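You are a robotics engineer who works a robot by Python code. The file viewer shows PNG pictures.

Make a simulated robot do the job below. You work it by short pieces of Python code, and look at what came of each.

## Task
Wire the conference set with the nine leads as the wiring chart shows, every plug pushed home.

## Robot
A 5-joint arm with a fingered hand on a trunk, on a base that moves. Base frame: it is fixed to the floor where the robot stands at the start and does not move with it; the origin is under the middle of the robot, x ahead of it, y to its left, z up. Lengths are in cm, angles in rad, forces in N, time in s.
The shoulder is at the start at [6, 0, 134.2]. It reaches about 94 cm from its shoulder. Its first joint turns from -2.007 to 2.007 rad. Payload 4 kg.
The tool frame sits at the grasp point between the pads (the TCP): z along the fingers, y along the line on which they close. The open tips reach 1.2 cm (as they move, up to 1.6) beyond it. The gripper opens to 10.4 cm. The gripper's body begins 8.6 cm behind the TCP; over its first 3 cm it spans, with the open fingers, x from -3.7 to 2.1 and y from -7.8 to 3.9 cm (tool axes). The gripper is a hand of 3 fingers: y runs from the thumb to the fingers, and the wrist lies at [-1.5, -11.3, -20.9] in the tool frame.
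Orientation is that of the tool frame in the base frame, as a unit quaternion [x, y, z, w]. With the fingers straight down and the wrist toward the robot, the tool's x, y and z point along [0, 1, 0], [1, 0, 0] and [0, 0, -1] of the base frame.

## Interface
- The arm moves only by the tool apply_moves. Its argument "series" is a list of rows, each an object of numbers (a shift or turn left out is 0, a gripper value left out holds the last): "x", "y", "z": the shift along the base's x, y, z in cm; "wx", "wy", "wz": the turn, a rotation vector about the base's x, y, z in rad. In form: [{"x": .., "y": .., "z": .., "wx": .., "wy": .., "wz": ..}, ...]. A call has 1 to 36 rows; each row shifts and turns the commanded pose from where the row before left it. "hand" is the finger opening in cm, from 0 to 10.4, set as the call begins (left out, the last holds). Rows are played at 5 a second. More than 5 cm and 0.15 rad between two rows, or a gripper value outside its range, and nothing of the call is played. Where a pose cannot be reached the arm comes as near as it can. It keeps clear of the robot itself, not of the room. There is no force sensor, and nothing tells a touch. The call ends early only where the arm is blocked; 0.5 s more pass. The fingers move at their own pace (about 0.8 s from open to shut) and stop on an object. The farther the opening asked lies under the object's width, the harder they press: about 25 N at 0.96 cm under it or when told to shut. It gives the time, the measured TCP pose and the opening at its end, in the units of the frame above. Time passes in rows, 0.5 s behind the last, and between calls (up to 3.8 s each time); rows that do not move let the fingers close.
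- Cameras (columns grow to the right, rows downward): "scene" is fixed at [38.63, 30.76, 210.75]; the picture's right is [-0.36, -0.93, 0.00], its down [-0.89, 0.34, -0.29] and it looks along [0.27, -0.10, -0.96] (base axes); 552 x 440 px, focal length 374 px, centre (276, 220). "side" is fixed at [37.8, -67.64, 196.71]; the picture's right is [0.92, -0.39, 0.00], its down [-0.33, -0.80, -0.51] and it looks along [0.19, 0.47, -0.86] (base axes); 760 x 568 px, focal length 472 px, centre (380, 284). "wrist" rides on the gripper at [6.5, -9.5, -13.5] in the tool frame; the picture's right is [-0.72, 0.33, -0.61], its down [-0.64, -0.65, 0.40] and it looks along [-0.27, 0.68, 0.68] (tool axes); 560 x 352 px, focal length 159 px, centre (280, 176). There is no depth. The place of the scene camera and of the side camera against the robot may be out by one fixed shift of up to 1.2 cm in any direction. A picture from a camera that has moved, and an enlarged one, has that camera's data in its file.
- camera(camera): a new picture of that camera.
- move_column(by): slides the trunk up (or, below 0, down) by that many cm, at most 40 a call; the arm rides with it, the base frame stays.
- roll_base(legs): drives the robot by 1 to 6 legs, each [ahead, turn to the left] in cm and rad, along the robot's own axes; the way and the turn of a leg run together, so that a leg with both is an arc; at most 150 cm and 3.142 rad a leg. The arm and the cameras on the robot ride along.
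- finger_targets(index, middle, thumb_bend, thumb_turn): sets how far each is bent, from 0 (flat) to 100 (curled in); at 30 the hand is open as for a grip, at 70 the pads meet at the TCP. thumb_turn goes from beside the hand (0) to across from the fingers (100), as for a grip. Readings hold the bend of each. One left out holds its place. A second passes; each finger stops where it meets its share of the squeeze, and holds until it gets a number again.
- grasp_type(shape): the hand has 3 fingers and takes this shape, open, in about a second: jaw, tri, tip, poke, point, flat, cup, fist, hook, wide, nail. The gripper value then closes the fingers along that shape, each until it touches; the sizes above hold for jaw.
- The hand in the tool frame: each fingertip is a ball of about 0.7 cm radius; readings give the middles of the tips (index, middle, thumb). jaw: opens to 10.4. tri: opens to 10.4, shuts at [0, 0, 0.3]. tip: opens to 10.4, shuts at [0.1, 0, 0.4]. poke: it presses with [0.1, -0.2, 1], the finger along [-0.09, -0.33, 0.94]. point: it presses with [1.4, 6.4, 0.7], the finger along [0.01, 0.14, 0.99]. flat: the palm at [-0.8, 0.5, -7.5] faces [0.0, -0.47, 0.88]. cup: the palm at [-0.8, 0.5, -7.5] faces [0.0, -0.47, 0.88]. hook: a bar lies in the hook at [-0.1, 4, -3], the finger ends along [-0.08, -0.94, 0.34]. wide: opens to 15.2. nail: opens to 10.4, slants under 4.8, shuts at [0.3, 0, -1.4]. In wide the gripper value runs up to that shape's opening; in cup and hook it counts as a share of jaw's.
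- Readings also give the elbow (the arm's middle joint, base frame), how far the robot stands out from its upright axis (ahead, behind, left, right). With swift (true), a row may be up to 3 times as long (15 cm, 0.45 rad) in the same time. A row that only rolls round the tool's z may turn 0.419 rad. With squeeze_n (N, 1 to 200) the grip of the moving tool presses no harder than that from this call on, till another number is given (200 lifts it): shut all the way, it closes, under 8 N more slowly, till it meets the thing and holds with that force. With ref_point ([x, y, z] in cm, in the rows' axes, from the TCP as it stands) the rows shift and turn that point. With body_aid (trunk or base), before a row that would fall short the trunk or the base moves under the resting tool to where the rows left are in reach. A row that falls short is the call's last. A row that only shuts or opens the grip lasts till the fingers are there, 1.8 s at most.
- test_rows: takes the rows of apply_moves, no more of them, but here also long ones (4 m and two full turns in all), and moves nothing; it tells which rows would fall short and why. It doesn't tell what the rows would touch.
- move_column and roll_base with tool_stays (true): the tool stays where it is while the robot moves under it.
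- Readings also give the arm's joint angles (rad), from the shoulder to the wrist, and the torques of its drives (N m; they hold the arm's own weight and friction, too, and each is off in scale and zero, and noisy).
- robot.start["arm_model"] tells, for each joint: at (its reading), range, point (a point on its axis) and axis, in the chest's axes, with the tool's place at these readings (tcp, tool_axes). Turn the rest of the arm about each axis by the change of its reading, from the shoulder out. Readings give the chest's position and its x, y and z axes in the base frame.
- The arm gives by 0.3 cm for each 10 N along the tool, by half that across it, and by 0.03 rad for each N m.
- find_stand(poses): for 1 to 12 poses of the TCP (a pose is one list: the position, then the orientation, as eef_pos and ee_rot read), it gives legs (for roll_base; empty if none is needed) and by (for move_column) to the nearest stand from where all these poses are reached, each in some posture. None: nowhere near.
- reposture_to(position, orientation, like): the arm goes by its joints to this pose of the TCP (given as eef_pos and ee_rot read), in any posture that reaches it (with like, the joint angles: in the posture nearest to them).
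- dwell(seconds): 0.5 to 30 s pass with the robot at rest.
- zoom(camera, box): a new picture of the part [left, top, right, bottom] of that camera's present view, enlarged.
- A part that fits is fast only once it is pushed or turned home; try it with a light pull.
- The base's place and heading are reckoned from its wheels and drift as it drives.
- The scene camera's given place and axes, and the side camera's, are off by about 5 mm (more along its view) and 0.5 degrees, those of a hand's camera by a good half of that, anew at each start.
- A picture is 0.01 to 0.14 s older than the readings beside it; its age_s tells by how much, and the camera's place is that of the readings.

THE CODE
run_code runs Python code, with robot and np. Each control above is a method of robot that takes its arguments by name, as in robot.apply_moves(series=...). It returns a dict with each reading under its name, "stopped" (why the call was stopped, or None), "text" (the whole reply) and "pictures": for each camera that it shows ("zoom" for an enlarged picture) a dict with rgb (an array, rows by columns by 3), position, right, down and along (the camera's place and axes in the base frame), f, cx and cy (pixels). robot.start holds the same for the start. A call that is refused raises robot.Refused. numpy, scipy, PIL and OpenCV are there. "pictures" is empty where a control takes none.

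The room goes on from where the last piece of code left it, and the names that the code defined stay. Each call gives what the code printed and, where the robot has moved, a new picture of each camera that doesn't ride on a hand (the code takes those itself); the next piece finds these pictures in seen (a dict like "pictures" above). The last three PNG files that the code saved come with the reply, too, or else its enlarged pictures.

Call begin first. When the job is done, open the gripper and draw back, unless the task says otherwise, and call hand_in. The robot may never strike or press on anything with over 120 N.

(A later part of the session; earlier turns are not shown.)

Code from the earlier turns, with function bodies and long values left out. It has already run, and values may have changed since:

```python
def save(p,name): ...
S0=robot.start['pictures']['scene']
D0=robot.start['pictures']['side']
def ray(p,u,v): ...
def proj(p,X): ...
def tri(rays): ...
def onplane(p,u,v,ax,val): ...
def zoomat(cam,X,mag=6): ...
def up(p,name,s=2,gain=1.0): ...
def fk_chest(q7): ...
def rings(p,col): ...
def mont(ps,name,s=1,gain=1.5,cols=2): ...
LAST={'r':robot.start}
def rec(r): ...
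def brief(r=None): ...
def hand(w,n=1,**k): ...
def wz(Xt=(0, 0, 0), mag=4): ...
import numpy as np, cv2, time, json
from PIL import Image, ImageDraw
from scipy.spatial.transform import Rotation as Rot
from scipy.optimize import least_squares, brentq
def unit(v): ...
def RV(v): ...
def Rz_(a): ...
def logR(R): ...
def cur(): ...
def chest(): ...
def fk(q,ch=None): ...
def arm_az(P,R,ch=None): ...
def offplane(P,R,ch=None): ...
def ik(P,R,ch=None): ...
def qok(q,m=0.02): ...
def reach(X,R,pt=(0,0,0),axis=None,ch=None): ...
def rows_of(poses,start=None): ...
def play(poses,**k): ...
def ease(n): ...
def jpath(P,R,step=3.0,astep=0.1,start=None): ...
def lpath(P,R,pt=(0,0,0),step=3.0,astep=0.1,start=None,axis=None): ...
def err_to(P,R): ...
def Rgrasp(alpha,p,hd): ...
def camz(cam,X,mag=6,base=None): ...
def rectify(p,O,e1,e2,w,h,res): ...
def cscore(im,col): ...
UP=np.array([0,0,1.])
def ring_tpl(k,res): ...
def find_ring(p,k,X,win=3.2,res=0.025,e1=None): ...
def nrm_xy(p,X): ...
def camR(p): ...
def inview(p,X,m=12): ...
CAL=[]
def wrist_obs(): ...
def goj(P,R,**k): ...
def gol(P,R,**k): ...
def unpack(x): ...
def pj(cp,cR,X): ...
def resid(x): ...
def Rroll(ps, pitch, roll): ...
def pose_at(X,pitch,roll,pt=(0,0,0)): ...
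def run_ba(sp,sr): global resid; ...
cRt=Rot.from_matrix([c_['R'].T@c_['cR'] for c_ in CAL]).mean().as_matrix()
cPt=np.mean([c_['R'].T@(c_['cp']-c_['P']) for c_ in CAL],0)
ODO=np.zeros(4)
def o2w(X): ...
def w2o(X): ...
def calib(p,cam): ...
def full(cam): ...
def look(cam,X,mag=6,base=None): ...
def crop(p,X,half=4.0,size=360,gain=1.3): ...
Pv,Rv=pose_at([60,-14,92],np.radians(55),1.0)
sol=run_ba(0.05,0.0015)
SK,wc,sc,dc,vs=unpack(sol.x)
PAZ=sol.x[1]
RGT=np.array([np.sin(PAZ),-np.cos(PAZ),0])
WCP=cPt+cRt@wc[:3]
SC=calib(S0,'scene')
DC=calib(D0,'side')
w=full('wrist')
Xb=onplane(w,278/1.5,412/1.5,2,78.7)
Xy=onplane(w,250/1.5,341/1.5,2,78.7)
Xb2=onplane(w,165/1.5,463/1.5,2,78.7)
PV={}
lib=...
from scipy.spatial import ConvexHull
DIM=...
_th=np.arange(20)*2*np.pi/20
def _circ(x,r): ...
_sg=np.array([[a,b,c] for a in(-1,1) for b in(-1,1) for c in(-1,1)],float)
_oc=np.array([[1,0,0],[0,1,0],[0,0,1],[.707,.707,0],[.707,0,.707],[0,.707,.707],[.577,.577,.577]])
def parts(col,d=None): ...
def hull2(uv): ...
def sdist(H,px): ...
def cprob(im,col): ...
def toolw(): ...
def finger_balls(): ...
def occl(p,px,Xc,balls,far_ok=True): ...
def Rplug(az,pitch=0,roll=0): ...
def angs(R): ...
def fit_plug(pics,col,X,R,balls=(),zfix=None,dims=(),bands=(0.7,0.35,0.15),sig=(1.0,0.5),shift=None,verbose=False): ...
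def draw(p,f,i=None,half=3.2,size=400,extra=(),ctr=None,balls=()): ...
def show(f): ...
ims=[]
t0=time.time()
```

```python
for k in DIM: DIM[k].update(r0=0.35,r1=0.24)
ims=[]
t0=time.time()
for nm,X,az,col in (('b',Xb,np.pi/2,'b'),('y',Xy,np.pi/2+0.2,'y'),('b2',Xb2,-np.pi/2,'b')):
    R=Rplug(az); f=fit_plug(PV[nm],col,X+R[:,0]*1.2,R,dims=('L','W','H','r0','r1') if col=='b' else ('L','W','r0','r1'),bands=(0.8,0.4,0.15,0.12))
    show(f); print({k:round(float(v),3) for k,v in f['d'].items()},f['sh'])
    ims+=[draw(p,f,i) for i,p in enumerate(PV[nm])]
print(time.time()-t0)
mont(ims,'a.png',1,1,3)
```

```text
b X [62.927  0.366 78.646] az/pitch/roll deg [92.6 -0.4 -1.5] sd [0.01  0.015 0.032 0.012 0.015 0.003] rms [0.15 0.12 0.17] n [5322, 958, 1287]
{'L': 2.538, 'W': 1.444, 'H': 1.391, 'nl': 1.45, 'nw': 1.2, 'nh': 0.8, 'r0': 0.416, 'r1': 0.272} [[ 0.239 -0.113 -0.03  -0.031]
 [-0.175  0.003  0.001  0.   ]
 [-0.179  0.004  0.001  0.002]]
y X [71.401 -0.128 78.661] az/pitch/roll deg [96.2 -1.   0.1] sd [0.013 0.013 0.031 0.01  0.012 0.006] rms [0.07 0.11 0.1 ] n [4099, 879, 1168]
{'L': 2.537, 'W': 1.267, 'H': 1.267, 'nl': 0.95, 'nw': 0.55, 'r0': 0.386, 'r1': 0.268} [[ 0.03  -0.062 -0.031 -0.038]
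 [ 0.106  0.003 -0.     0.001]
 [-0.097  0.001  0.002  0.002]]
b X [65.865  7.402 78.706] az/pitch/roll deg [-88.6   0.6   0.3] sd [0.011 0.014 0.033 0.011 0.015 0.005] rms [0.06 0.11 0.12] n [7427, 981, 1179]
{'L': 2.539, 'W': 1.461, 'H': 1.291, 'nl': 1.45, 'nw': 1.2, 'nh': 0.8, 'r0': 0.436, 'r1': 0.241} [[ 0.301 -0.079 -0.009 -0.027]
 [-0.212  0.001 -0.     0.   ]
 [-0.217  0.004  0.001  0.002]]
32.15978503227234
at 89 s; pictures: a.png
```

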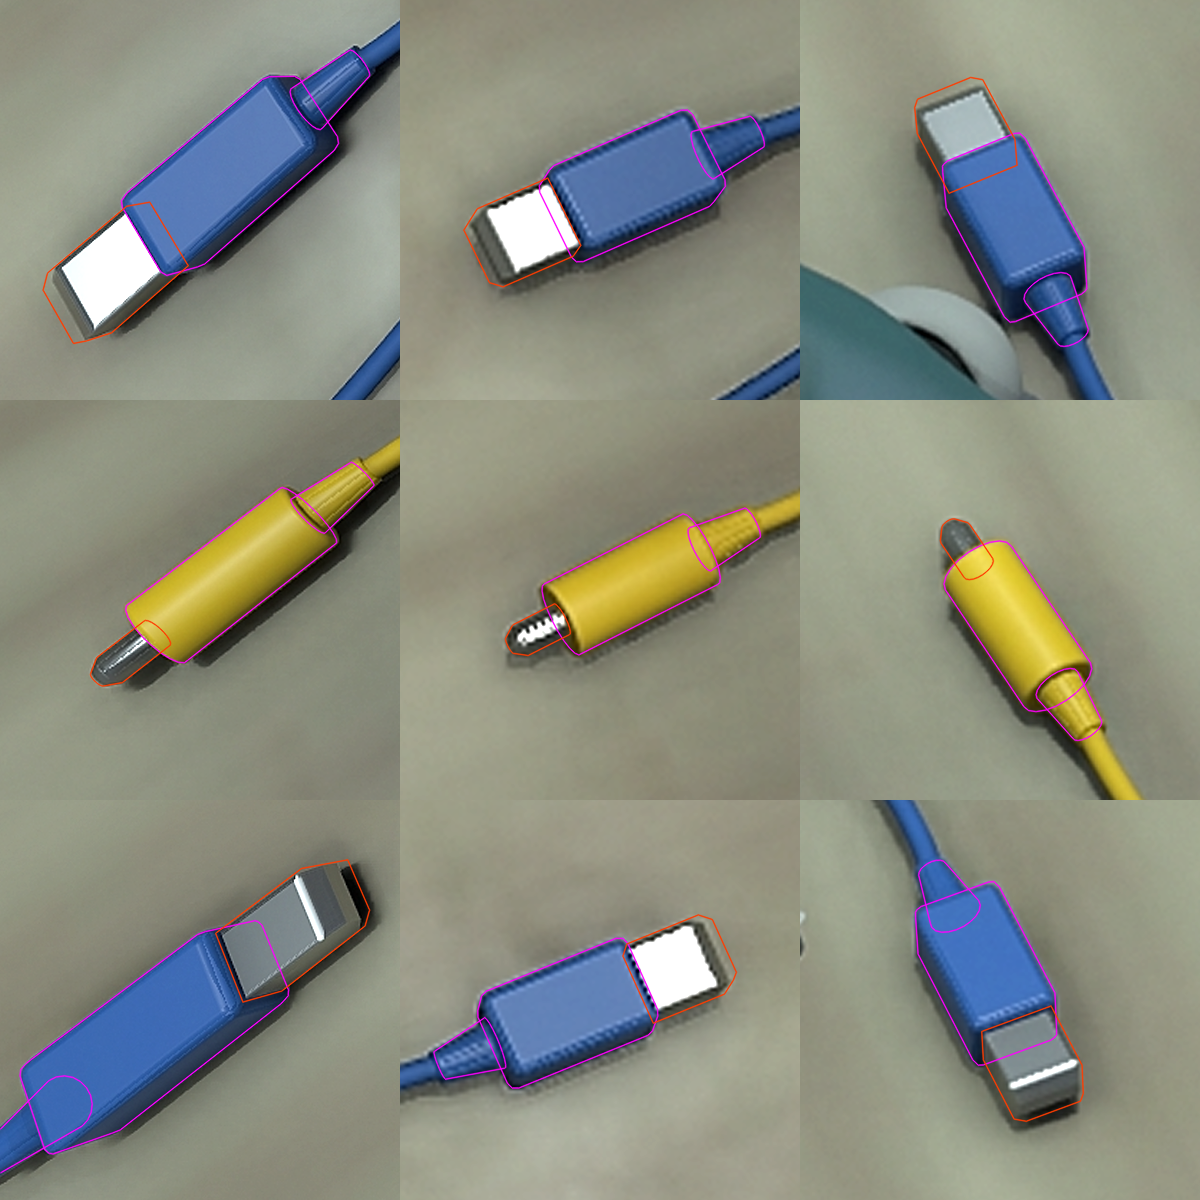

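```python
DIM['b'].update(L=2.5,W=1.44,H=1.2,nl=1.35,nw=1.17,nh=0.8,r0=0.41,r1=0.26,rl=1.0)
DIM['y'].update(L=2.52,W=1.26,H=1.26,nl=0.95,r0=0.39,r1=0.27,rl=1.0)
for k in 'rg': DIM[k].update(L=2.5,r0=0.39,r1=0.26,rl=1.0)
lib=r'''
ZT=78.05
PT=np.array([0.05,0,0.4])
def cprob(im,col):
    im=im.astype(np.float32); R_,G,B=im[...,0],im[...,1],im[...,2]
    if col=='b': c=np.minimum(B-R_,1.7*(B-G))/(B+35); lo,hi=0.08,0.34
    elif col=='y': c=(np.minimum(R_,G*1.15)-B)/(R_+12); lo,hi=0.36,0.62
    elif col=='g': c=np.minimum(G-R_,1.3*(G-B))/(G+20); lo,hi=0.08,0.30
    else: c=(R_-np.maximum(G,B))/(R_+20); lo,hi=0.18,0.46
    return np.clip((c-lo)/(hi-lo),0,1)
def grasp_pose(Xw,azw,hd,ch=None):
    """odometry-frame pose pinching (level) across a plug of world azimuth azw at world point Xw; also the pitch"""
    X=w2o(Xw); az=azw-ODO[3]
    def g(p):
        R=Rgrasp(az,p,hd); return offplane(X-R@PT,R,ch)
    p=brentq(g,np.radians(5),np.radians(175)); R=Rgrasp(az,p,hd)
    return X-R@PT,R,p
def tips_w():
    P,R=toolw(); return P+np.array(LAST['r']['fingertips'])@R.T
def pinch_w():
    P,R=toolw(); return P+R@PT
def tq(): return np.array(LAST['r']['joint torques'])[[0,1,3,5,6]]
def three(X,mag=6):
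    w=full('wrist'); return [look('wrist',X,min(mag,5),w),look('scene',X,mag),look('side',X,mag)]
'''
open('lib6.py','w').write(lib); exec(lib)
fY=dict(X=np.array([71.40,-0.13,78.68]),R=Rplug(np.radians(96.2)),col='y',d=DIM['y'])
Xp=fY['X']-fY['R'][:,0]*1.3; Xp[2]=ZT+0.75
P,R,p=grasp_pose(Xp+[0,0,3],angs(fY['R'])[0],1); print(np.degrees(p),ik(P,R))
hand(2.8); print(gol(P+[0,0,4],R)); print(gol(P,R)); brief()
pics=three(Xp+[0,0,1]); B=finger_balls()
f=fit_plug(pics,'y',fY['X'],fY['R'],balls=B,bands=(0.4,0.15)); show(f); print(f['sh'],tips_w())
mont([draw(p_,f,i,half=5,size=450,balls=B,ctr=Xp+[0,0,1.5]) for i,p_ in enumerate(pics)],'a.png',1,1,3)
```

```text
96.23946330517776 [ 0.035  1.504  0.     1.146  0.    -0.162 -0.18 ]
(array([-0.199, -0.209, -0.077]), array([-0.003, -0.002,  0.001]))
(array([-0.039, -0.219,  0.053]), array([-0.001, -0.   ,  0.002]))
t 94.5 pos [71.58, -1.21, 82.15] w 2.96 bend [60.0, 93.0, 59.0, 100.0] tips [[0.01, 1.98, 0.41], [-0.94, -0.38, -4.74], [0.0, -2.21, 0.27]] stop None
y X [71.419 -0.14  78.613] az/pitch/roll deg [95.9 -0.8  0. ] sd [0.015 0.013 0.034 0.01  0.02  0.009] rms [0.09 0.3  0.18] n [3736, 701, 1283]
[[-0.105 -0.057 -0.05  -0.012]
 [-0.222 -0.004  0.003 -0.002]
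 [-0.308  0.007  0.001  0.002]] [[73.552 -1.034 81.741]
 [71.248 -1.673 86.964]
 [69.386 -1.473 81.882]]
at 94 s; pictures: scene, side, a.png
```

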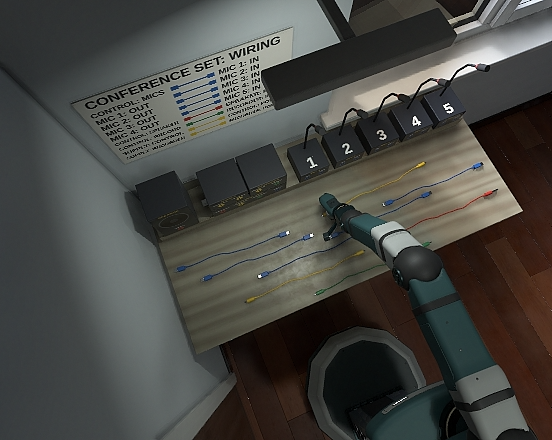

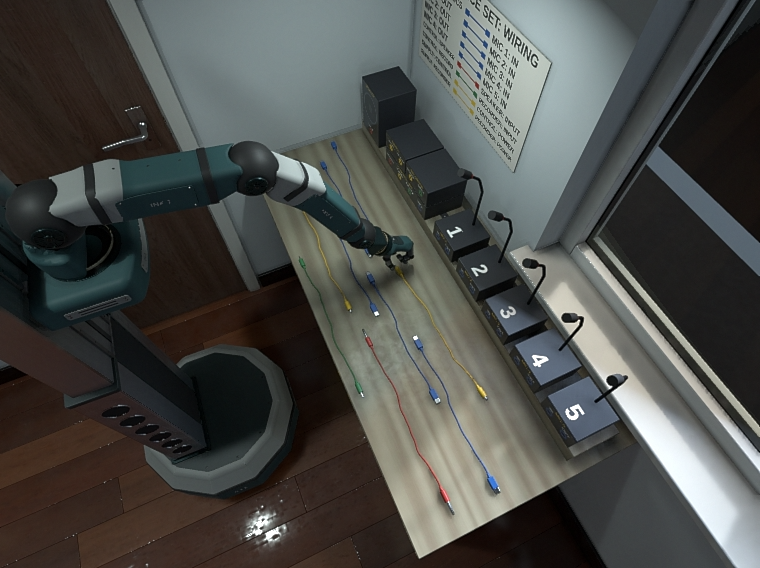

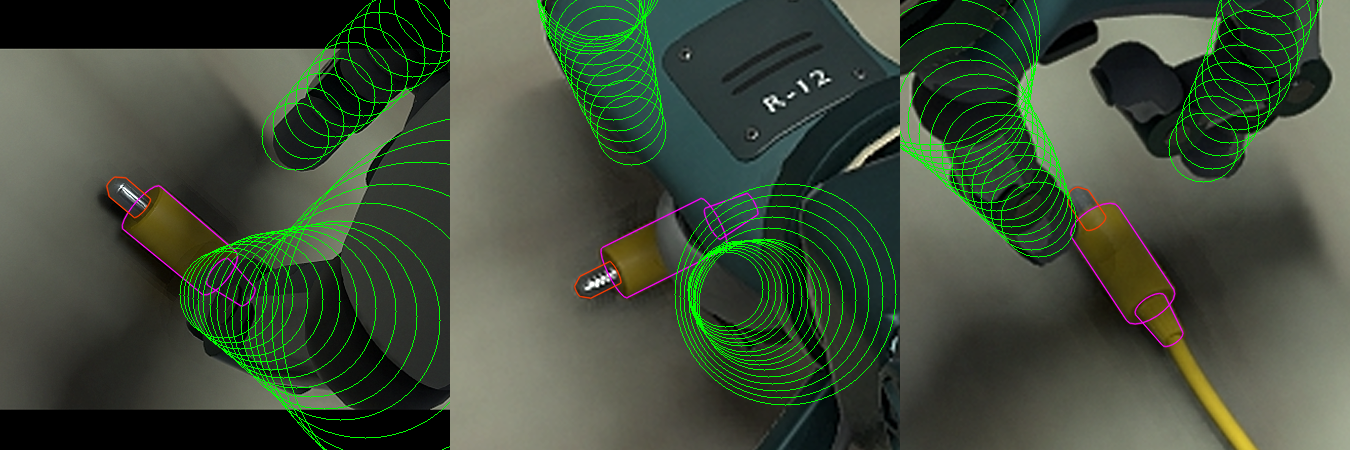

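```python
def rel(d=(0,0,0),w=(0,0,0),n=1,**k):
    d=np.asarray(d,float)/n; w=np.asarray(w,float)/n
    r=rec(robot.apply_moves(series=[dict(x=float(d[0]),y=float(d[1]),z=float(d[2]),wx=float(w[0]),wy=float(w[1]),wz=float(w[2]))]*n,**k))
    if r['stopped']: print('STOPPED',r['stopped'])
    return r
print(tq())
rel([0,0,-2.4],n=4); print(pinch_w(),tq())
for i in range(8):
    rel([0,0,-0.1]); t=tq(); print(pinch_w(),t,LAST['r']['fingertips'])
    if i==0: t0_=t
    if t[1]-t0_[1]>2.0: break
pics=three(Xp); B=[]
mont([draw(p_,f,None,half=4,size=450,balls=[(t,0.7) for t in tips_w()[[0,2]]],ctr=Xp) for i,p_ in enumerate(pics)],'a.png',1,1.4,3)
```

```text
[  0.22 -21.13  -4.52  -0.56   0.07]
[71.519 -1.473 79.387] [  0.   -22.03  -4.2   -0.7    0.06]
[71.569 -1.523 79.167] [  0.19 -21.17  -4.79  -0.67   0.04] [[0.01, 1.98, 0.41], [-0.94, -0.38, -4.74], [0.0, -2.21, 0.27]]
[71.549 -1.563 79.117] [ -0.27 -21.6   -4.05  -0.57   0.1 ] [[0.01, 1.98, 0.41], [-0.94, -0.38, -4.74], [0.0, -2.21, 0.27]]
[71.469 -1.693 79.097] [  0.37 -21.4   -4.55  -0.62   0.04] [[0.01, 1.98, 0.41], [-0.94, -0.38, -4.74], [0.0, -2.21, 0.27]]
[71.559 -1.543 78.817] [  0.04 -21.25  -4.68  -0.69   0.08] [[0.01, 1.98, 0.41], [-0.94, -0.38, -4.74], [0.0, -2.21, 0.27]]
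[71.589 -1.533 78.777] [  0.19 -20.57  -3.98  -0.41   0.12] [[0.01, 1.98, 0.41], [-0.94, -0.38, -4.74], [0.0, -2.21, 0.27]]
[71.59  -1.533 78.817] [  0.18 -19.47  -3.77  -0.4    0.11] [[0.01, 1.98, 0.41], [-0.94, -0.38, -4.74], [0.0, -2.21, 0.27]]
[71.56  -1.543 78.787] [ -0.02 -18.81  -3.51  -0.23   0.02] [[-0.03, 2.09, 0.43], [-0.94, -0.38, -4.74], [0.0, -2.21, 0.27]]
at 100 s; pictures: scene, side, a.png
```

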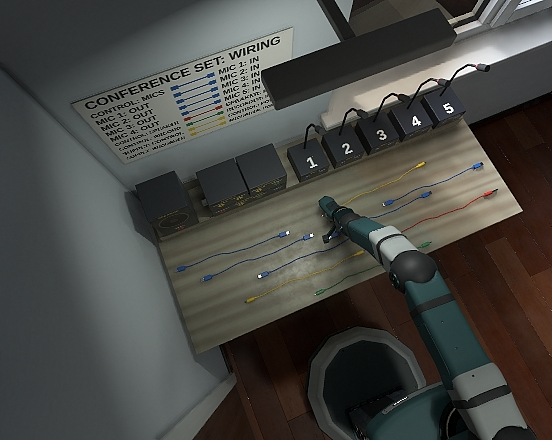

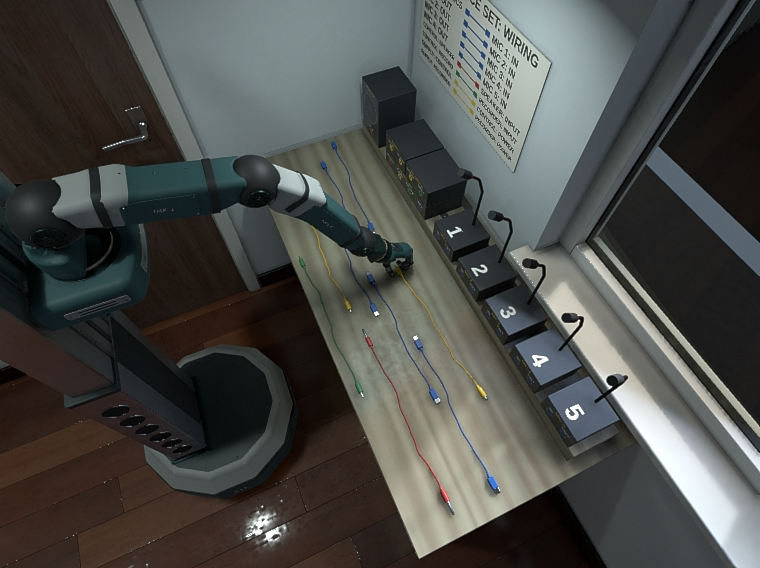

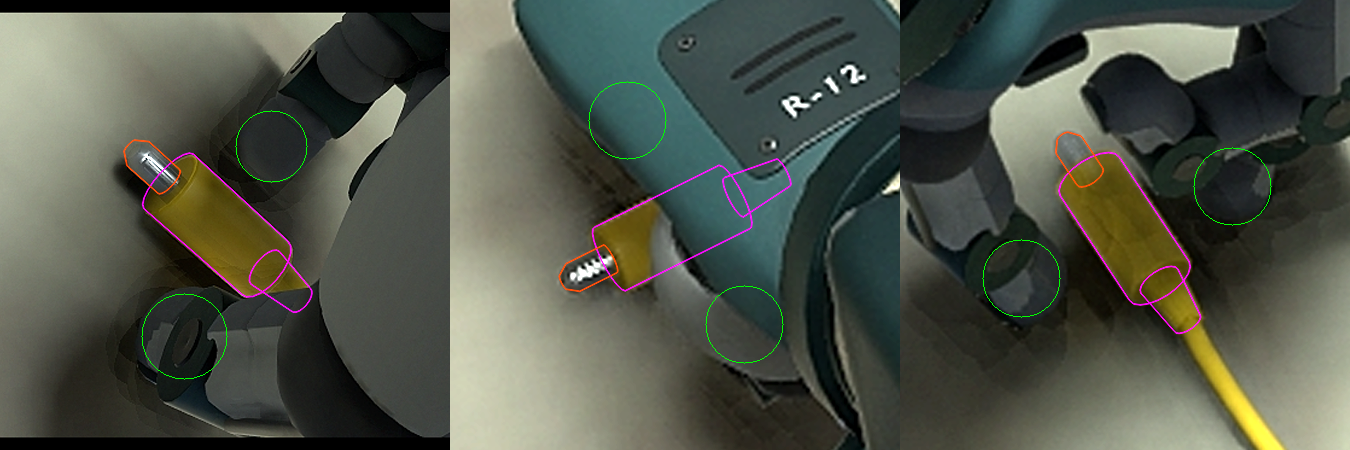

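```python
rel([0,0,0.3]); print(pinch_w(),tq())
r=hand(0,squeeze_n=12); brief(); print(tq())
rel([0,0,2.0],n=4); brief(); print(pinch_w(),tq())
pics=three(pinch_w()); B=finger_balls()
f2=fit_plug(pics,'y',f['X']+[0,0,2],f['R'],balls=B,bands=(0.6,0.3,0.15)); show(f2); print(f2['sh'],tips_w())
mont([draw(p_,f2,i,half=4,size=450,balls=[(t,0.7) for t in tips_w()[[0,2]]]) for i,p_ in enumerate(pics)],'a.png',1,1.4,3)
```

```text
[71.49  -1.554 78.757] [  0.   -21.33  -3.81  -0.57   0.06]
t 102.0 pos [71.51, -1.57, 79.18] w 0.86 bend [69.0, 96.0, 65.0, 100.0] tips [[0.08, 0.85, 0.47], [-0.93, -0.42, -5.14], [0.02, -1.27, 0.25]] stop None
[ -0.22 -20.84  -4.27  -0.5    0.08]
t 103.1 pos [71.36, -1.59, 81.35] w 0.87 bend [69.0, 100.0, 65.0, 100.0] tips [[0.08, 0.85, 0.47], [-0.91, -0.21, -5.93], [0.02, -1.27, 0.25]] stop None
[71.36  -1.584 80.947] [ -0.05 -21.01  -4.53  -0.52   0.06]
y X [71.038 -0.277 80.629] az/pitch/roll deg [98.  -2.6  0.3] sd [0.018 0.014 0.042 0.01  0.027 0.011] rms [0.1  0.18 0.13] n [2231, 319, 632]
[[-0.04  -0.049 -0.118  0.019]
 [ 0.179  0.001  0.008 -0.002]
 [-0.145  0.002 -0.     0.   ]] [[72.203 -1.474 80.875]
 [71.169 -1.87  87.344]
 [70.098 -1.728 81.097]]
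at 103 s; pictures: scene, side, a.png
```

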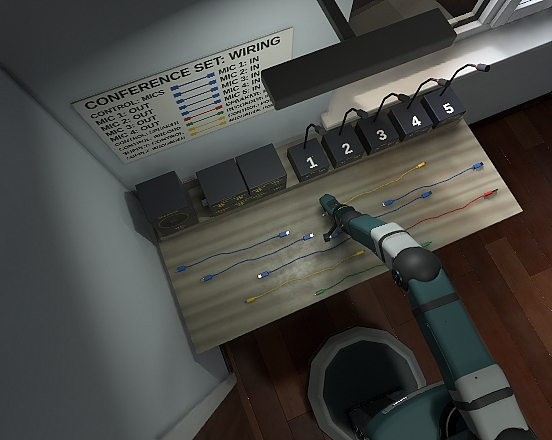

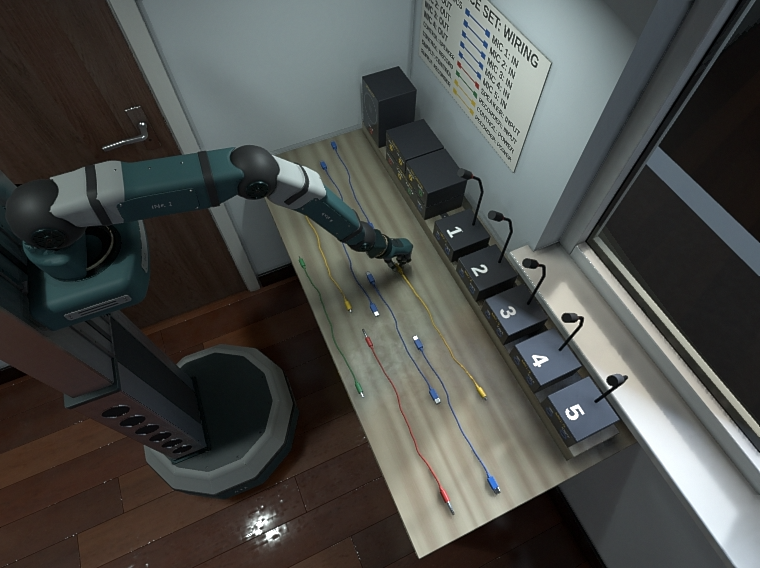

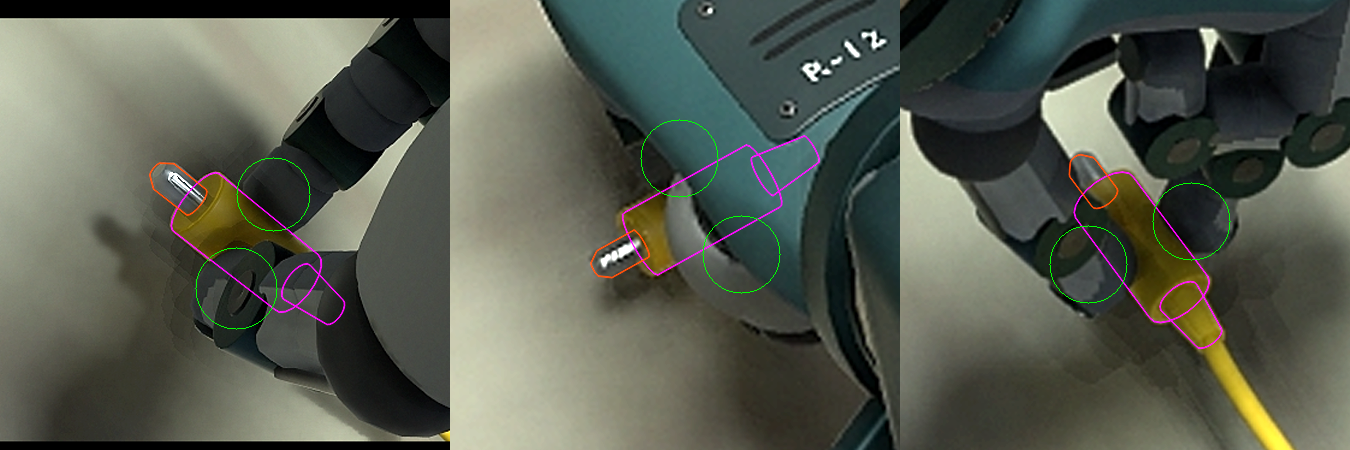

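```python
def hold_from(f):
    P,R=toolw(); return dict(X=R.T@(f['X']-P),R=R.T@f['R'],col=f['col'],d=f['d'])
def plug_now(H):
    P,R=toolw(); X=P+R@H['X']; Rp=R@H['R']; return dict(X=X,R=Rp,col=H['col'],d=H['d'],tip=X+Rp[:,0]*H['d']['nl'])
def pose_for(H,Xw,Rw,axis=None,at=None):
    """odometry tool pose that puts plug point `at` (plug frame; default body middle) at Xw with orientation nearest Rw"""
    at=np.array([-1.25,0,0]) if at is None else np.asarray(at,float)
    R=Rz_(-ODO[3])@Rw@H['R'].T
    if isinstance(axis,str): axis={'roll':Rz_(-ODO[3])@Rw[:,0],'yaw':[0,0,1],'pitch':Rz_(-ODO[3])@Rw[:,1]}[axis]
    return reach(w2o(Xw),R,H['X']+H['R']@at,axis)
H=hold_from(f2); print(H)
P,R=pose_for(H,[73,-7,81],Rplug(np.radians(5))); print(P,ik(P,R),np.degrees(angs(R@H['R'])))
print(gol(P,R,pt=PT,step=1.5))
for i in range(8):
    t0_=tq(); 
    z=tips_w()[[0,2],2].min()
    if z<ZT+1.05: break
    rel([0,0,-(z-ZT-0.95)],n=2)
print(tips_w(),tq())
pics=three(pinch_w()); g=plug_now(H)
f3=fit_plug(pics,'y',g['X'],g['R'],balls=finger_balls(),bands=(0.6,0.3,0.15)); show(f3); print(g['X'],np.degrees(angs(g['R'])))
ims=[draw(p_,f3,i,half=4,size=400) for i,p_ in enumerate(pics)]
hand(2.8); rel([0,0,3],n=3); rec(robot.dwell(seconds=2))
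pics=three(f3['X'])
f4=fit_plug(pics,'y',f3['X']-[0,0,0.6],f3['R'],balls=finger_balls(),bands=(0.9,0.4,0.15)); show(f4)
ims+=[draw(p_,f4,i,half=4,size=400) for i,p_ in enumerate(pics)]
mont(ims,'a.png',1,1.2,3)
```

```text
{'X': array([ 1.409, -0.185,  0.57 ]), 'R': array([[ 0.997, -0.037, -0.063],
       [-0.037, -0.999,  0.006],
       [-0.063, -0.003, -0.998]]), 'col': 'y', 'd': {'L': 2.52, 'W': 1.26, 'H': 1.26, 'nl': 0.95, 'nw': 0.55, 'r0': 0.39, 'r1': 0.27, 'rl': 1.0}}
Traceback (most recent call last):
  File "code25", line 12, in <module>
    P,R=pose_for(H,[73,-7,81],Rplug(np.radians(5))); print(P,ik(P,R),np.degrees(angs(R@H['R'])))
                                                             ~~^^^^^
ValueError: out of reach 73.0
at 103 s; pictures: none, as the robot has not moved
```

```python
print(cur()[0]); rec(robot.move_column(by=-12,tool_stays=True)); brief(); print(LAST['r']['chest position'],LAST['r']['joint angles'])
P,R=pose_for(H,[73,-7,81],Rplug(np.radians(5))); print(P,ik(P,R),np.degrees(angs(R@H['R'])))
print(gol(P,R,pt=PT,step=1.5))
for i in range(8):
    z=tips_w()[[0,2],2].min()
    if z<ZT+1.05: break
    rel([0,0,-(z-ZT-0.95)],n=2)
print(tips_w(),tq())
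pics=three(pinch_w()); g=plug_now(H)
f3=fit_plug(pics,'y',g['X'],g['R'],balls=finger_balls(),bands=(0.6,0.3,0.15)); show(f3); print(g['X'],np.degrees(angs(g['R'])))
ims=[draw(p_,f3,i,half=4,size=400) for i,p_ in enumerate(pics)]
hand(2.8); rel([0,0,3],n=3); rec(robot.dwell(seconds=2))
pics=three(f3['X'])
f4=fit_plug(pics,'y',f3['X']-[0,0,0.6],f3['R'],balls=finger_balls(),bands=(0.9,0.4,0.15)); show(f4)
ims+=[draw(p_,f4,i,half=4,size=400) for i,p_ in enumerate(pics)]
mont(ims,'a.png',1,1.2,3)
```

```text
[71.36 -1.59 81.35]
t 106.8 pos [71.31, -1.61, 81.36] w 0.72 bend [68.0, 100.0, 65.0, 100.0] tips [[0.08, 0.85, 0.47], [-0.91, -0.21, -5.93], [0.11, -1.33, 0.08]] stop None
[0.05, 0.05, 132.03] [0.037, 1.466, 0.0, 1.185, 0.0, -0.162, -0.18]
Traceback (most recent call last):
  File "code26", line 2, in <module>
    P,R=pose_for(H,[73,-7,81],Rplug(np.radians(5))); print(P,ik(P,R),np.degrees(angs(R@H['R'])))
                                                             ~~^^^^^
ValueError: out of reach 72.2
at 107 s; pictures: scene, side
```

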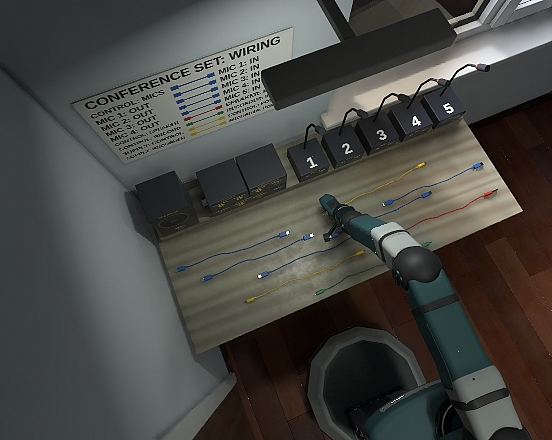

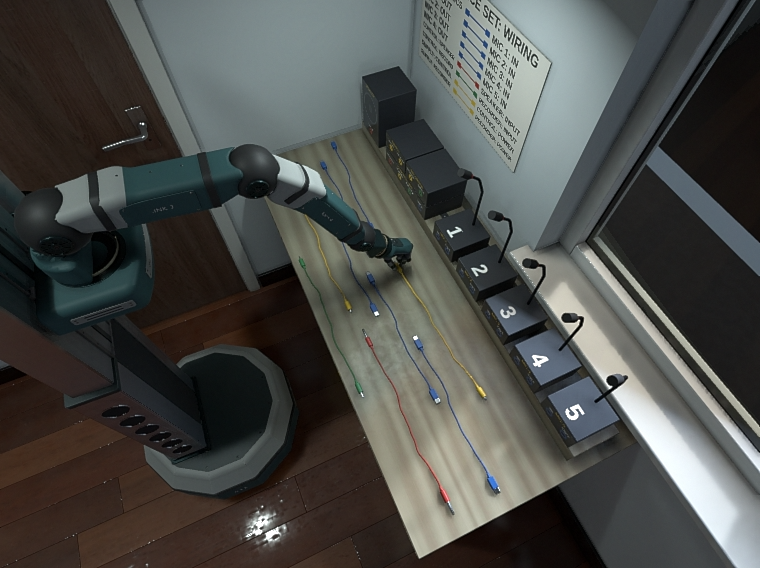

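```python
print(LAST['r']['text'])
```

```text
time_s: 106.8
eef_pos: [71.31, -1.61, 81.36]
ee_rot: [0.668, 0.742, -0.036, 0.041]
grip_width: 0.72
shape: tip
bend: [68.0, 100.0, 65.0, 100.0]
fingertips: [[0.08, 0.85, 0.47], [-0.91, -0.21, -5.93], [0.11, -1.33, 0.08]]
joint angles: [0.037, 1.466, 0.0, 1.185, 0.0, -0.162, -0.18]
joint torques: [0.26, -21.63, 0.46, -4.47, -0.03, -0.64, 0.1]
elbow: [40.36, -1.24, 131.99]
out of reach, approached as far as the arm can: row 1
trunk travel left (down, up): [-83.4, 15.6]
robot x, y, heading: [0.25, 0.13, -0.0]
stands out: [75.8, 28.6, 32.6, 32.6]
chest position: [0.05, 0.05, 132.03]
chest axes: [[1.0, 0.0, -0.0001], [0.0, 1.0, -0.0001], [0.0001, 0.0001, 1.0]]
at 107 s; pictures: none, as the robot has not moved
```

```python
print(robot.test_rows(series=[{'z':0.0}])['text'])
print(robot.test_rows(series=[{'z':5.0},{'z':5.0}])['text'])
rec(robot.move_column(by=-10,tool_stays=True)); print(LAST['r']['text'])
```

```text
every row is in reach
fingertips at the last pose, as now bent (base frame): [[72.2, -1.5, 81.0], [71.3, -1.9, 87.4], [70.1, -1.7, 81.2]]
every row is in reach
fingertips at the last pose, as now bent (base frame): [[72.2, -1.5, 91.0], [71.3, -1.9, 97.4], [70.1, -1.7, 91.2]]
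time_s: 109.0
eef_pos: [71.41, -1.47, 81.54]
ee_rot: [0.668, 0.742, -0.036, 0.041]
grip_width: 0.72
shape: tip
bend: [68.0, 100.0, 65.0, 100.0]
fingertips: [[0.08, 0.85, 0.47], [-0.91, -0.21, -5.93], [0.11, -1.33, 0.08]]
joint angles: [0.037, 1.463, 0.0, 1.189, 0.0, -0.161, -0.18]
joint torques: [-0.15, -22.17, 0.59, -4.18, -0.04, -0.6, 0.06]
elbow: [39.79, -0.99, 132.18]
out of reach, approached as far as the arm can: row 1
trunk travel left (down, up): [-83.3, 15.7]
robot x, y, heading: [0.25, 0.13, -0.0]
stands out: [75.8, 28.6, 32.6, 32.6]
chest position: [0.03, 0.03, 132.06]
chest axes: [[1.0, 0.0, -0.0001], [0.0, 1.0, -0.0001], [0.0001, 0.0001, 1.0]]
at 109 s; pictures: scene, side
```

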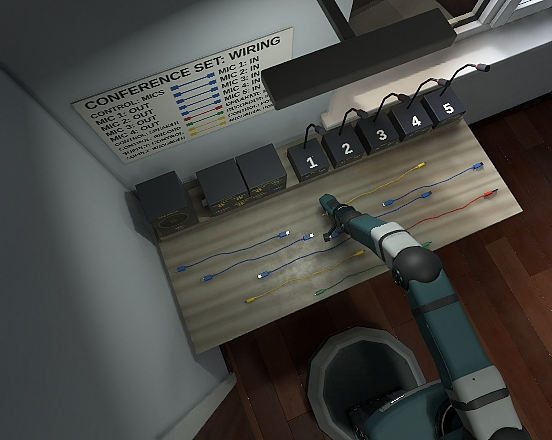

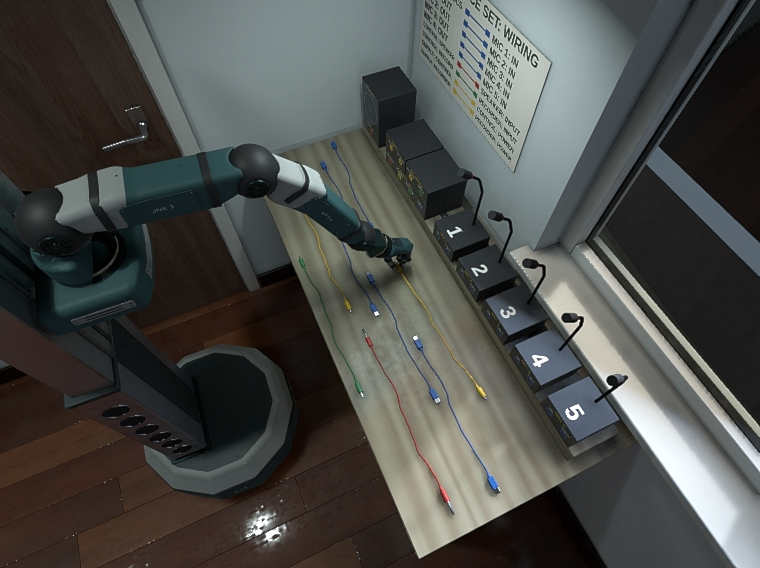

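```python
lib=r'''
def curp():
    P,R=cur(); return reach(P,R)
def rows_of(poses,start=None):
    P,R=start or curp(); rows=[]
    for P2,R2 in poses:
        d=P2-P; w=logR(R2@R.T)
        rows.append(dict(x=float(d[0]),y=float(d[1]),z=float(d[2]),wx=float(w[0]),wy=float(w[1]),wz=float(w[2]))); P,R=P2,R2
    return rows
KNOWN=('time_s','eef_pos','ee_rot','grip_width','shape','bend','fingertips','joint angles','joint torques','elbow','trunk travel','robot x','stands out','chest ','joints allow')
def odd(r): return [l for l in r['text'].split('\n') if l.strip() and not l.startswith(KNOWN)]
def rec(r):
    LAST['r']=r; o=odd(r)
    if o: print('NOTE',o)
    return r
def play(poses,**k):
    rows=rows_of(poses)
    for i in range(0,len(rows),36):
        r=rec(robot.apply_moves(series=rows[i:i+36],**k)); k.pop('hand',None)
        if r['stopped'] or any('out of reach' in l for l in odd(r)): raise RuntimeError('stopped: '+str(r['stopped']))
    return r
'''
open('lib7.py','w').write(lib); exec(lib)
for i in range(2):
    rel([0,0,6],n=3); print(cur()[0],LAST['r']['chest position']); rec(robot.move_column(by=-6)); print(cur()[0],LAST['r']['chest position'])
P,R=pose_for(H,[73,-7,81],Rplug(np.radians(5))); print(P,ik(P,R),np.degrees(angs(R@H['R'])))
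print(gol(P,R,pt=PT,step=1.5))
for i in range(8):
    z=tips_w()[[0,2],2].min()
    if z<ZT+1.05: break
    rel([0,0,-(z-ZT-0.95)],n=2)
print(tips_w(),tq())
pics=three(pinch_w()); g=plug_now(H)
f3=fit_plug(pics,'y',g['X'],g['R'],balls=finger_balls(),bands=(0.6,0.3,0.15)); show(f3); print(g['X'],np.degrees(angs(g['R'])))
ims=[draw(p_,f3,i,half=4,size=400) for i,p_ in enumerate(pics)]
hand(2.8); rel([0,0,3],n=3); rec(robot.dwell(seconds=2))
pics=three(f3['X'])
f4=fit_plug(pics,'y',f3['X']-[0,0,0.6],f3['R'],balls=finger_balls(),bands=(0.9,0.4,0.15)); show(f4)
ims+=[draw(p_,f4,i,half=4,size=400) for i,p_ in enumerate(pics)]
mont(ims,'a.png',1,1.2,3)
```

```text
[71.41 -1.48 87.45] [-0.02, 0.03, 132.07]
[71.42 -1.47 81.59] [-0.07, -0.01, 125.94]
[71.43 -1.51 87.32] [-0.06, 0.0, 125.94]
[71.38 -1.52 81.34] [0.04, -0.02, 119.89]
[72.874 -7.512 81.436] [0.168 1.487 0.    0.594 0.    1.08  1.347] [ 2.692  3.102 37.512]
(array([0.034, 0.058, 0.136]), array([-0.   ,  0.002, -0.   ]))
[[ 73.111  -7.976  79.05 ]
 [ 72.28  -11.046  84.701]
 [ 72.925  -6.311  80.387]] [ -0.06 -23.76  -5.64  -0.1    0.11]
y X [74.372 -6.77  79.708] az/pitch/roll deg [ 1.7 10.4 37.5] sd [0.015 0.018 0.044 0.01  0.015 0.011] rms [0.12 0.19 0.29] n [2486, 531, 852]
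[74.283 -7.006 79.475] [ 2.818  3.247 37.527]
y X [71.803 -6.534 75.436] az/pitch/roll deg [ 8.7 78.7 28.7] sd [0.017 0.016 0.044 0.01  0.012 0.009] rms [0.22 0.39 0.36] n [624, 676, 1117]
at 124 s; pictures: scene, side, a.png
```

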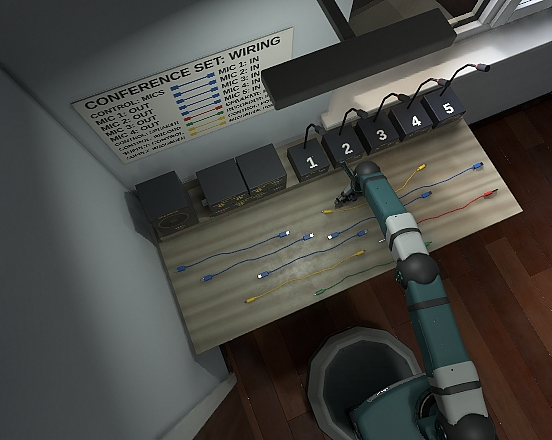

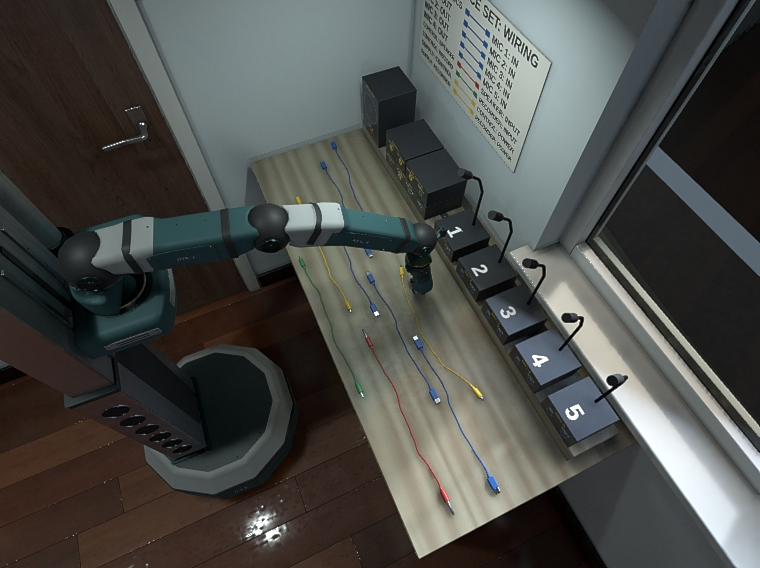

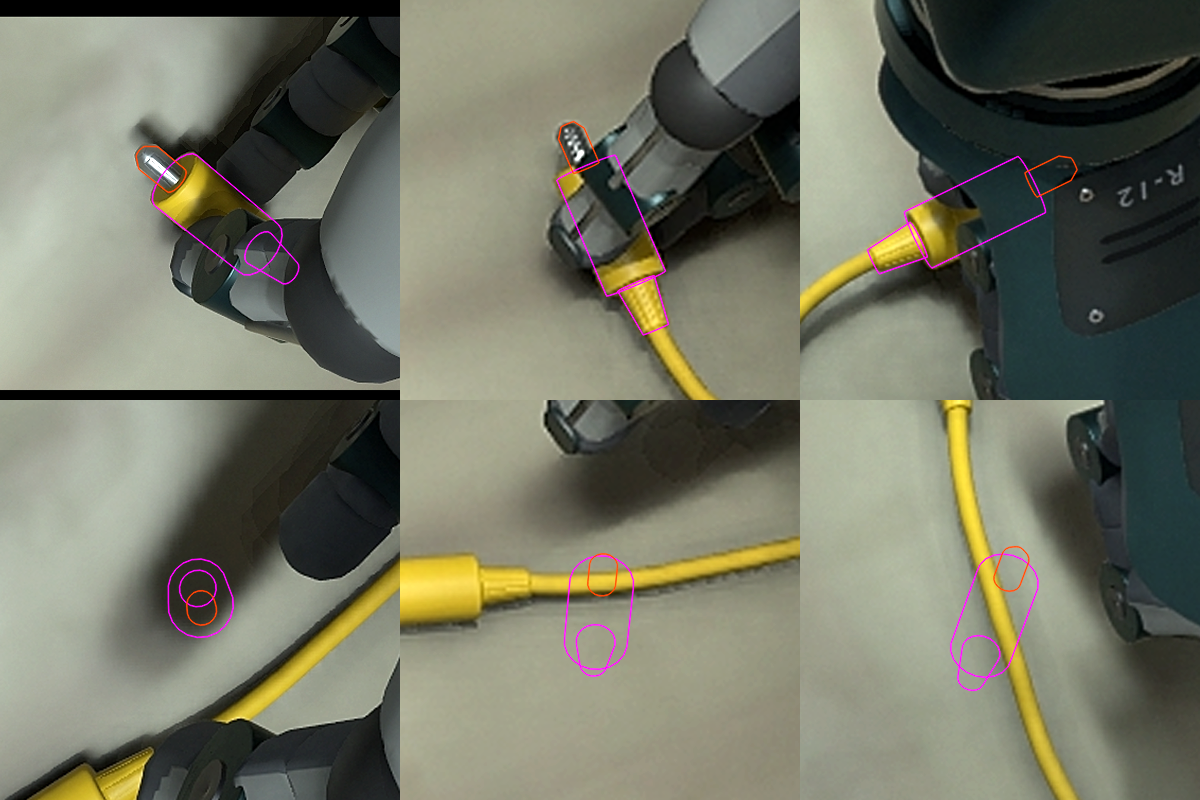

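```python
lib=r'''
def tmap(name='m.png',x0=40,x1=90,y0=-74,y1=60,res=0.1,z=None,cams=('scene','side'),marks=()):
    z=ZT+0.4 if z is None else z; out=[]
    ys=np.arange(y1,y0,-res); xs=np.arange(x1,x0,-res); Yg,Xg=np.meshgrid(ys,xs); G=np.stack([Xg,Yg,np.full_like(Xg,z)],-1)
    for cam in cams:
        B=SC if cam=='scene' else DC; im=np.zeros(G.shape,np.uint8); n=max(1,int(round((y1-y0)/45)))
        for js in np.array_split(np.arange(len(ys)),n):
            g=G[:,js]; uv=proj(B,g[[0,0,-1,-1],[0,-1,0,-1]]); H_,W_=B['rgb'].shape[:2]
            lo=np.maximum(uv.min(0)-2,0); hi=np.minimum(uv.max(0)+2,[W_,H_])
            p=calib(robot.zoom(camera=cam,box=[float(lo[0]),float(lo[1]),float(hi[0]),float(hi[1])])['pictures']['zoom'],cam)
            uv=proj(p,g)-0.5; im[:,js]=cv2.remap(np.asarray(p['rgb']).astype(np.uint8),uv[...,0].astype(np.float32),uv[...,1].astype(np.float32),cv2.INTER_LINEAR)
        im=np.clip(im*1.25,0,255).astype(np.uint8)
        for y in range(int(np.ceil(y0/10))*10,int(y1)+1,10):
            u=int((y1-y)/res); cv2.putText(im,str(y),(u+2,im.shape[0]-4),0,0.4,(255,255,255),1,cv2.LINE_AA)
            for x in range(int(np.ceil(x0/10))*10,int(x1)+1,10): cv2.drawMarker(im,(u,int((x1-x)/res)),(255,0,255),cv2.MARKER_CROSS,7,1)
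        for x in range(int(np.ceil(x0/10))*10,int(x1)+1,10): cv2.putText(im,str(x),(2,int((x1-x)/res)-3),0,0.4,(255,255,255),1,cv2.LINE_AA)
        for m in marks: cv2.circle(im,(int((y1-m[1])/res),int((x1-m[0])/res)),4,(0,255,255),1)
        out.append(im)
    Image.fromarray(np.vstack(out) if (y1-y0)>1.3*(x1-x0) else np.hstack(out)).save(name)
'''
open('lib8.py','w').write(lib); exec(lib)
rel([-3,0,6],n=3)
P,R=pose_at([55,-45,105],np.radians(55),0.3); print(gol(P,R))
tmap('a.png')
```

```text
(array([ 0.15, -0.07,  0.1 ]), array([-0.005, -0.005, -0.001]))
at 128 s; pictures: scene, side, a.png
```

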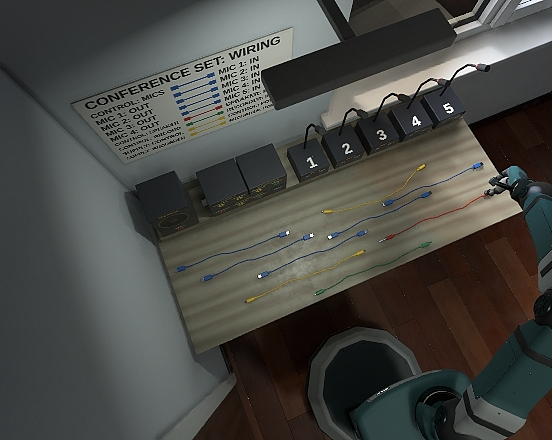

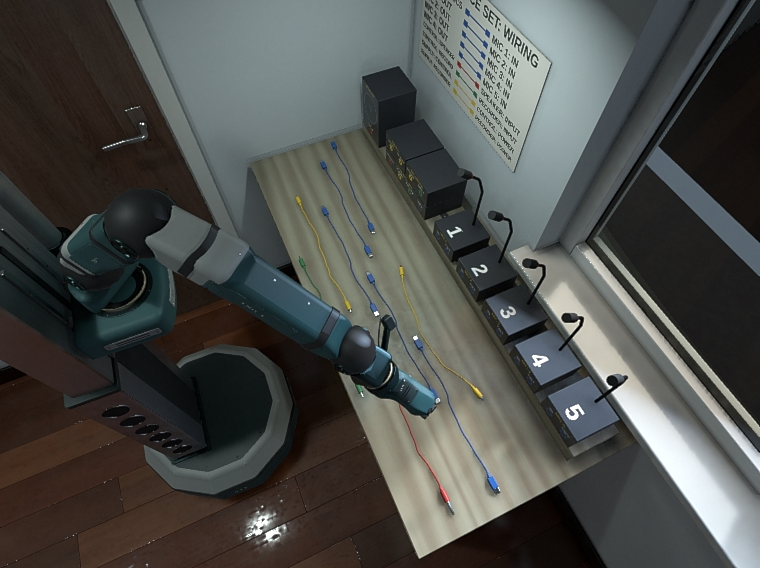

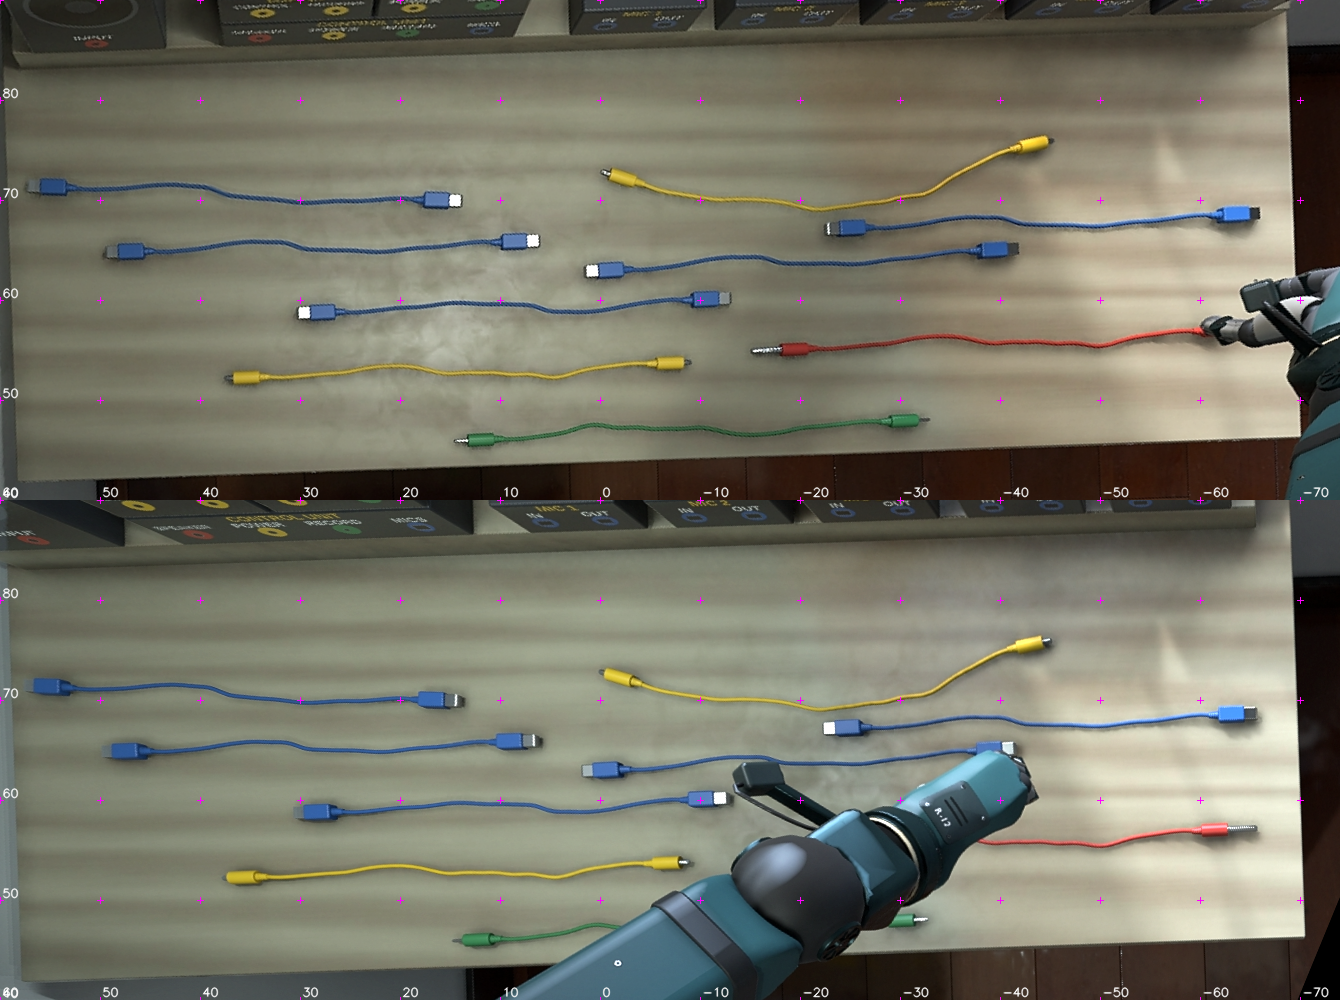

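```python
lib=r'''
def transit_pose(q1=0.0):
    return fk([q1,0.25,0,2.3,0,0.45,0.0])
LM={}
def find_patch(p,key,win=2.5,res=0.03):
    X,T=LM[key]; h=(T.shape[0]-1)/2*res; w_=(T.shape[1]-1)/2*res
    im=rectify(p,X,RGT,-UP,w_+round(win/res)*res,h+round(win/res)*res,res).astype(np.float32).min(2)
    c=cv2.matchTemplate(cv2.GaussianBlur(im,(0,0),1),T,cv2.TM_CCOEFF_NORMED); j,i=np.unravel_index(np.argmax(c),c.shape)
    if not(0<i<c.shape[1]-1 and 0<j<c.shape[0]-1): return None,0
    dx=0.5*(c[j,i-1]-c[j,i+1])/(c[j,i-1]-2*c[j,i]+c[j,i+1]); dy=0.5*(c[j-1,i]-c[j+1,i])/(c[j-1,i]-2*c[j,i]+c[j+1,i])
    n=round(win/res)
    return X+RGT*(i+dx-n)*res-UP*(j+dy-n)*res,float(c[j,i])
USED=set()
def panel_obs(w,maxd=50,win=2.5,nmax=12):
    out=[]
    for k in sorted(SK,key=lambda k:np.linalg.norm(SK[k]-w['position'])):
        X=SK[k]
        if len(out)>=nmax: break
        if not inview(w,X) or np.linalg.norm(X-w['position'])>maxd: continue
        z=look('wrist',X+[0,0,0.7],5,w)
        if k not in USED:
            Y,c=find_ring(z,k,X,win=win+1.35)
            if c>0.88: out.append((k,X,nrm_xy(z,Y),z))
        if k in LM:
            Y,c=find_patch(z,k,win)
            if c>0.8: out.append((k+'*',LM[k][0],nrm_xy(z,Y),z))
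    return out
def cam_fix(w,ob,sp=(3,3,0.07),sr=(0.002,0.002,0.05)):
    cR=camR(w); cp=np.array(w['position'])
    def res(x):
        r=[(pj(cp+x[:3],RV(x[3:])@cR,X)-o)*800/0.4 for _,X,o,_z in ob]
        return np.concatenate(r+[x[:3]/sp,x[3:]/sr])
    so=least_squares(res,np.zeros(6),loss='soft_l1'); so=least_squares(res,so.x,loss='cauchy',f_scale=2)
    e=np.linalg.norm(res(so.x)[:-6].reshape(-1,2),axis=1)*0.4
    return so.x,e
def register(win=2.5,maxd=55):
    global ODO
    w=full('wrist'); ob=panel_obs(w,maxd,win)
    if len(ob)<3: print('too few landmarks',[o[0] for o in ob]); return None
    x,e=cam_fix(w,ob); cp=np.array(w['position']); po=w2o(cp)
    ODO=ODO.copy(); ODO[3]+=x[5]; ODO[:2]=(cp+x[:3]-Rz_(ODO[3])@po)[:2]
    print('register',[o[0] for o in ob],'err px',e.round(1),'shift',x[:3],'rot',x[3:].round(4),'ODO',ODO.round(4))
    return w,ob,x
def base_w():
    x,y,h=LAST['r']['robot x, y, heading']; c,A=chest()
    return o2w([c[0],c[1],0])[:2],np.arctan2(A[1,0],A[0,0])+ODO[3]
def Rw2o(R): return Rz_(-ODO[3])@R
def view_pose(y,x=62,z=96,pitch=55,roll=1.0):
    return pose_at(w2o([x-0.034*y,y,z]),np.radians(pitch),roll)
'''
open('lib9.py','w').write(lib); exec(lib)
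P,R=transit_pose(); print(P); path=jpath(P,R); print(min(p[0][2] for p in path),max(p[0][0] for p in path)); play(path)
print(LAST['r']['stands out'])
rec(robot.roll_base(legs=[[17,0.034]])); print(LAST['r']['text'])
P,R=view_pose(8); goj(P,R); out=register(); print(base_w())
up(out[0],'a.png',1.5)
```

```text
[ 40.772   1.485 100.71 ]
100.7097751116487 56.59324409779952
[48.7, 28.6, 32.6, 32.6]
time_s: 134.5
eef_pos: [57.46, 2.92, 100.81]
ee_rot: [0.675, 0.695, -0.179, -0.174]
grip_width: 2.85
shape: tip
bend: [58.0, 93.0, 59.0, 100.0]
fingertips: [[0.0, 2.15, 0.34], [-0.93, -0.49, -4.73], [0.02, -2.15, 0.34]]
joint angles: [0.003, 0.248, 0.0, 2.297, 0.0, 0.452, -0.002]
joint torques: [0.04, -10.42, 0.56, -4.23, -0.04, -0.11, 0.03]
elbow: [34.89, 0.88, 151.69]
trunk travel left (down, up): [-71.2, 27.8]
robot x, y, heading: [16.68, -0.1, 0.035]
stands out: [48.8, 28.6, 32.6, 32.6]
chest position: [16.85, 0.19, 119.95]
chest axes: [[0.9995, 0.0327, -0.0006], [-0.0327, 0.9995, -0.0001], [0.0006, 0.0001, 1.0]]
Traceback (most recent call last):
  File "code31", line 55, in <module>
    P,R=view_pose(8); goj(P,R); out=register(); print(base_w())
                      ~~~^^^^^
  File "code14", line 39, in goj
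    play(jpath(P,R,**k)); return err_to(P,R)
         ~~~~~^^^^^^^^^
ValueError: joint limit [-0.065  0.393  0.     2.569  0.    -0.431  1.   ]
at 135 s; pictures: scene, side
```

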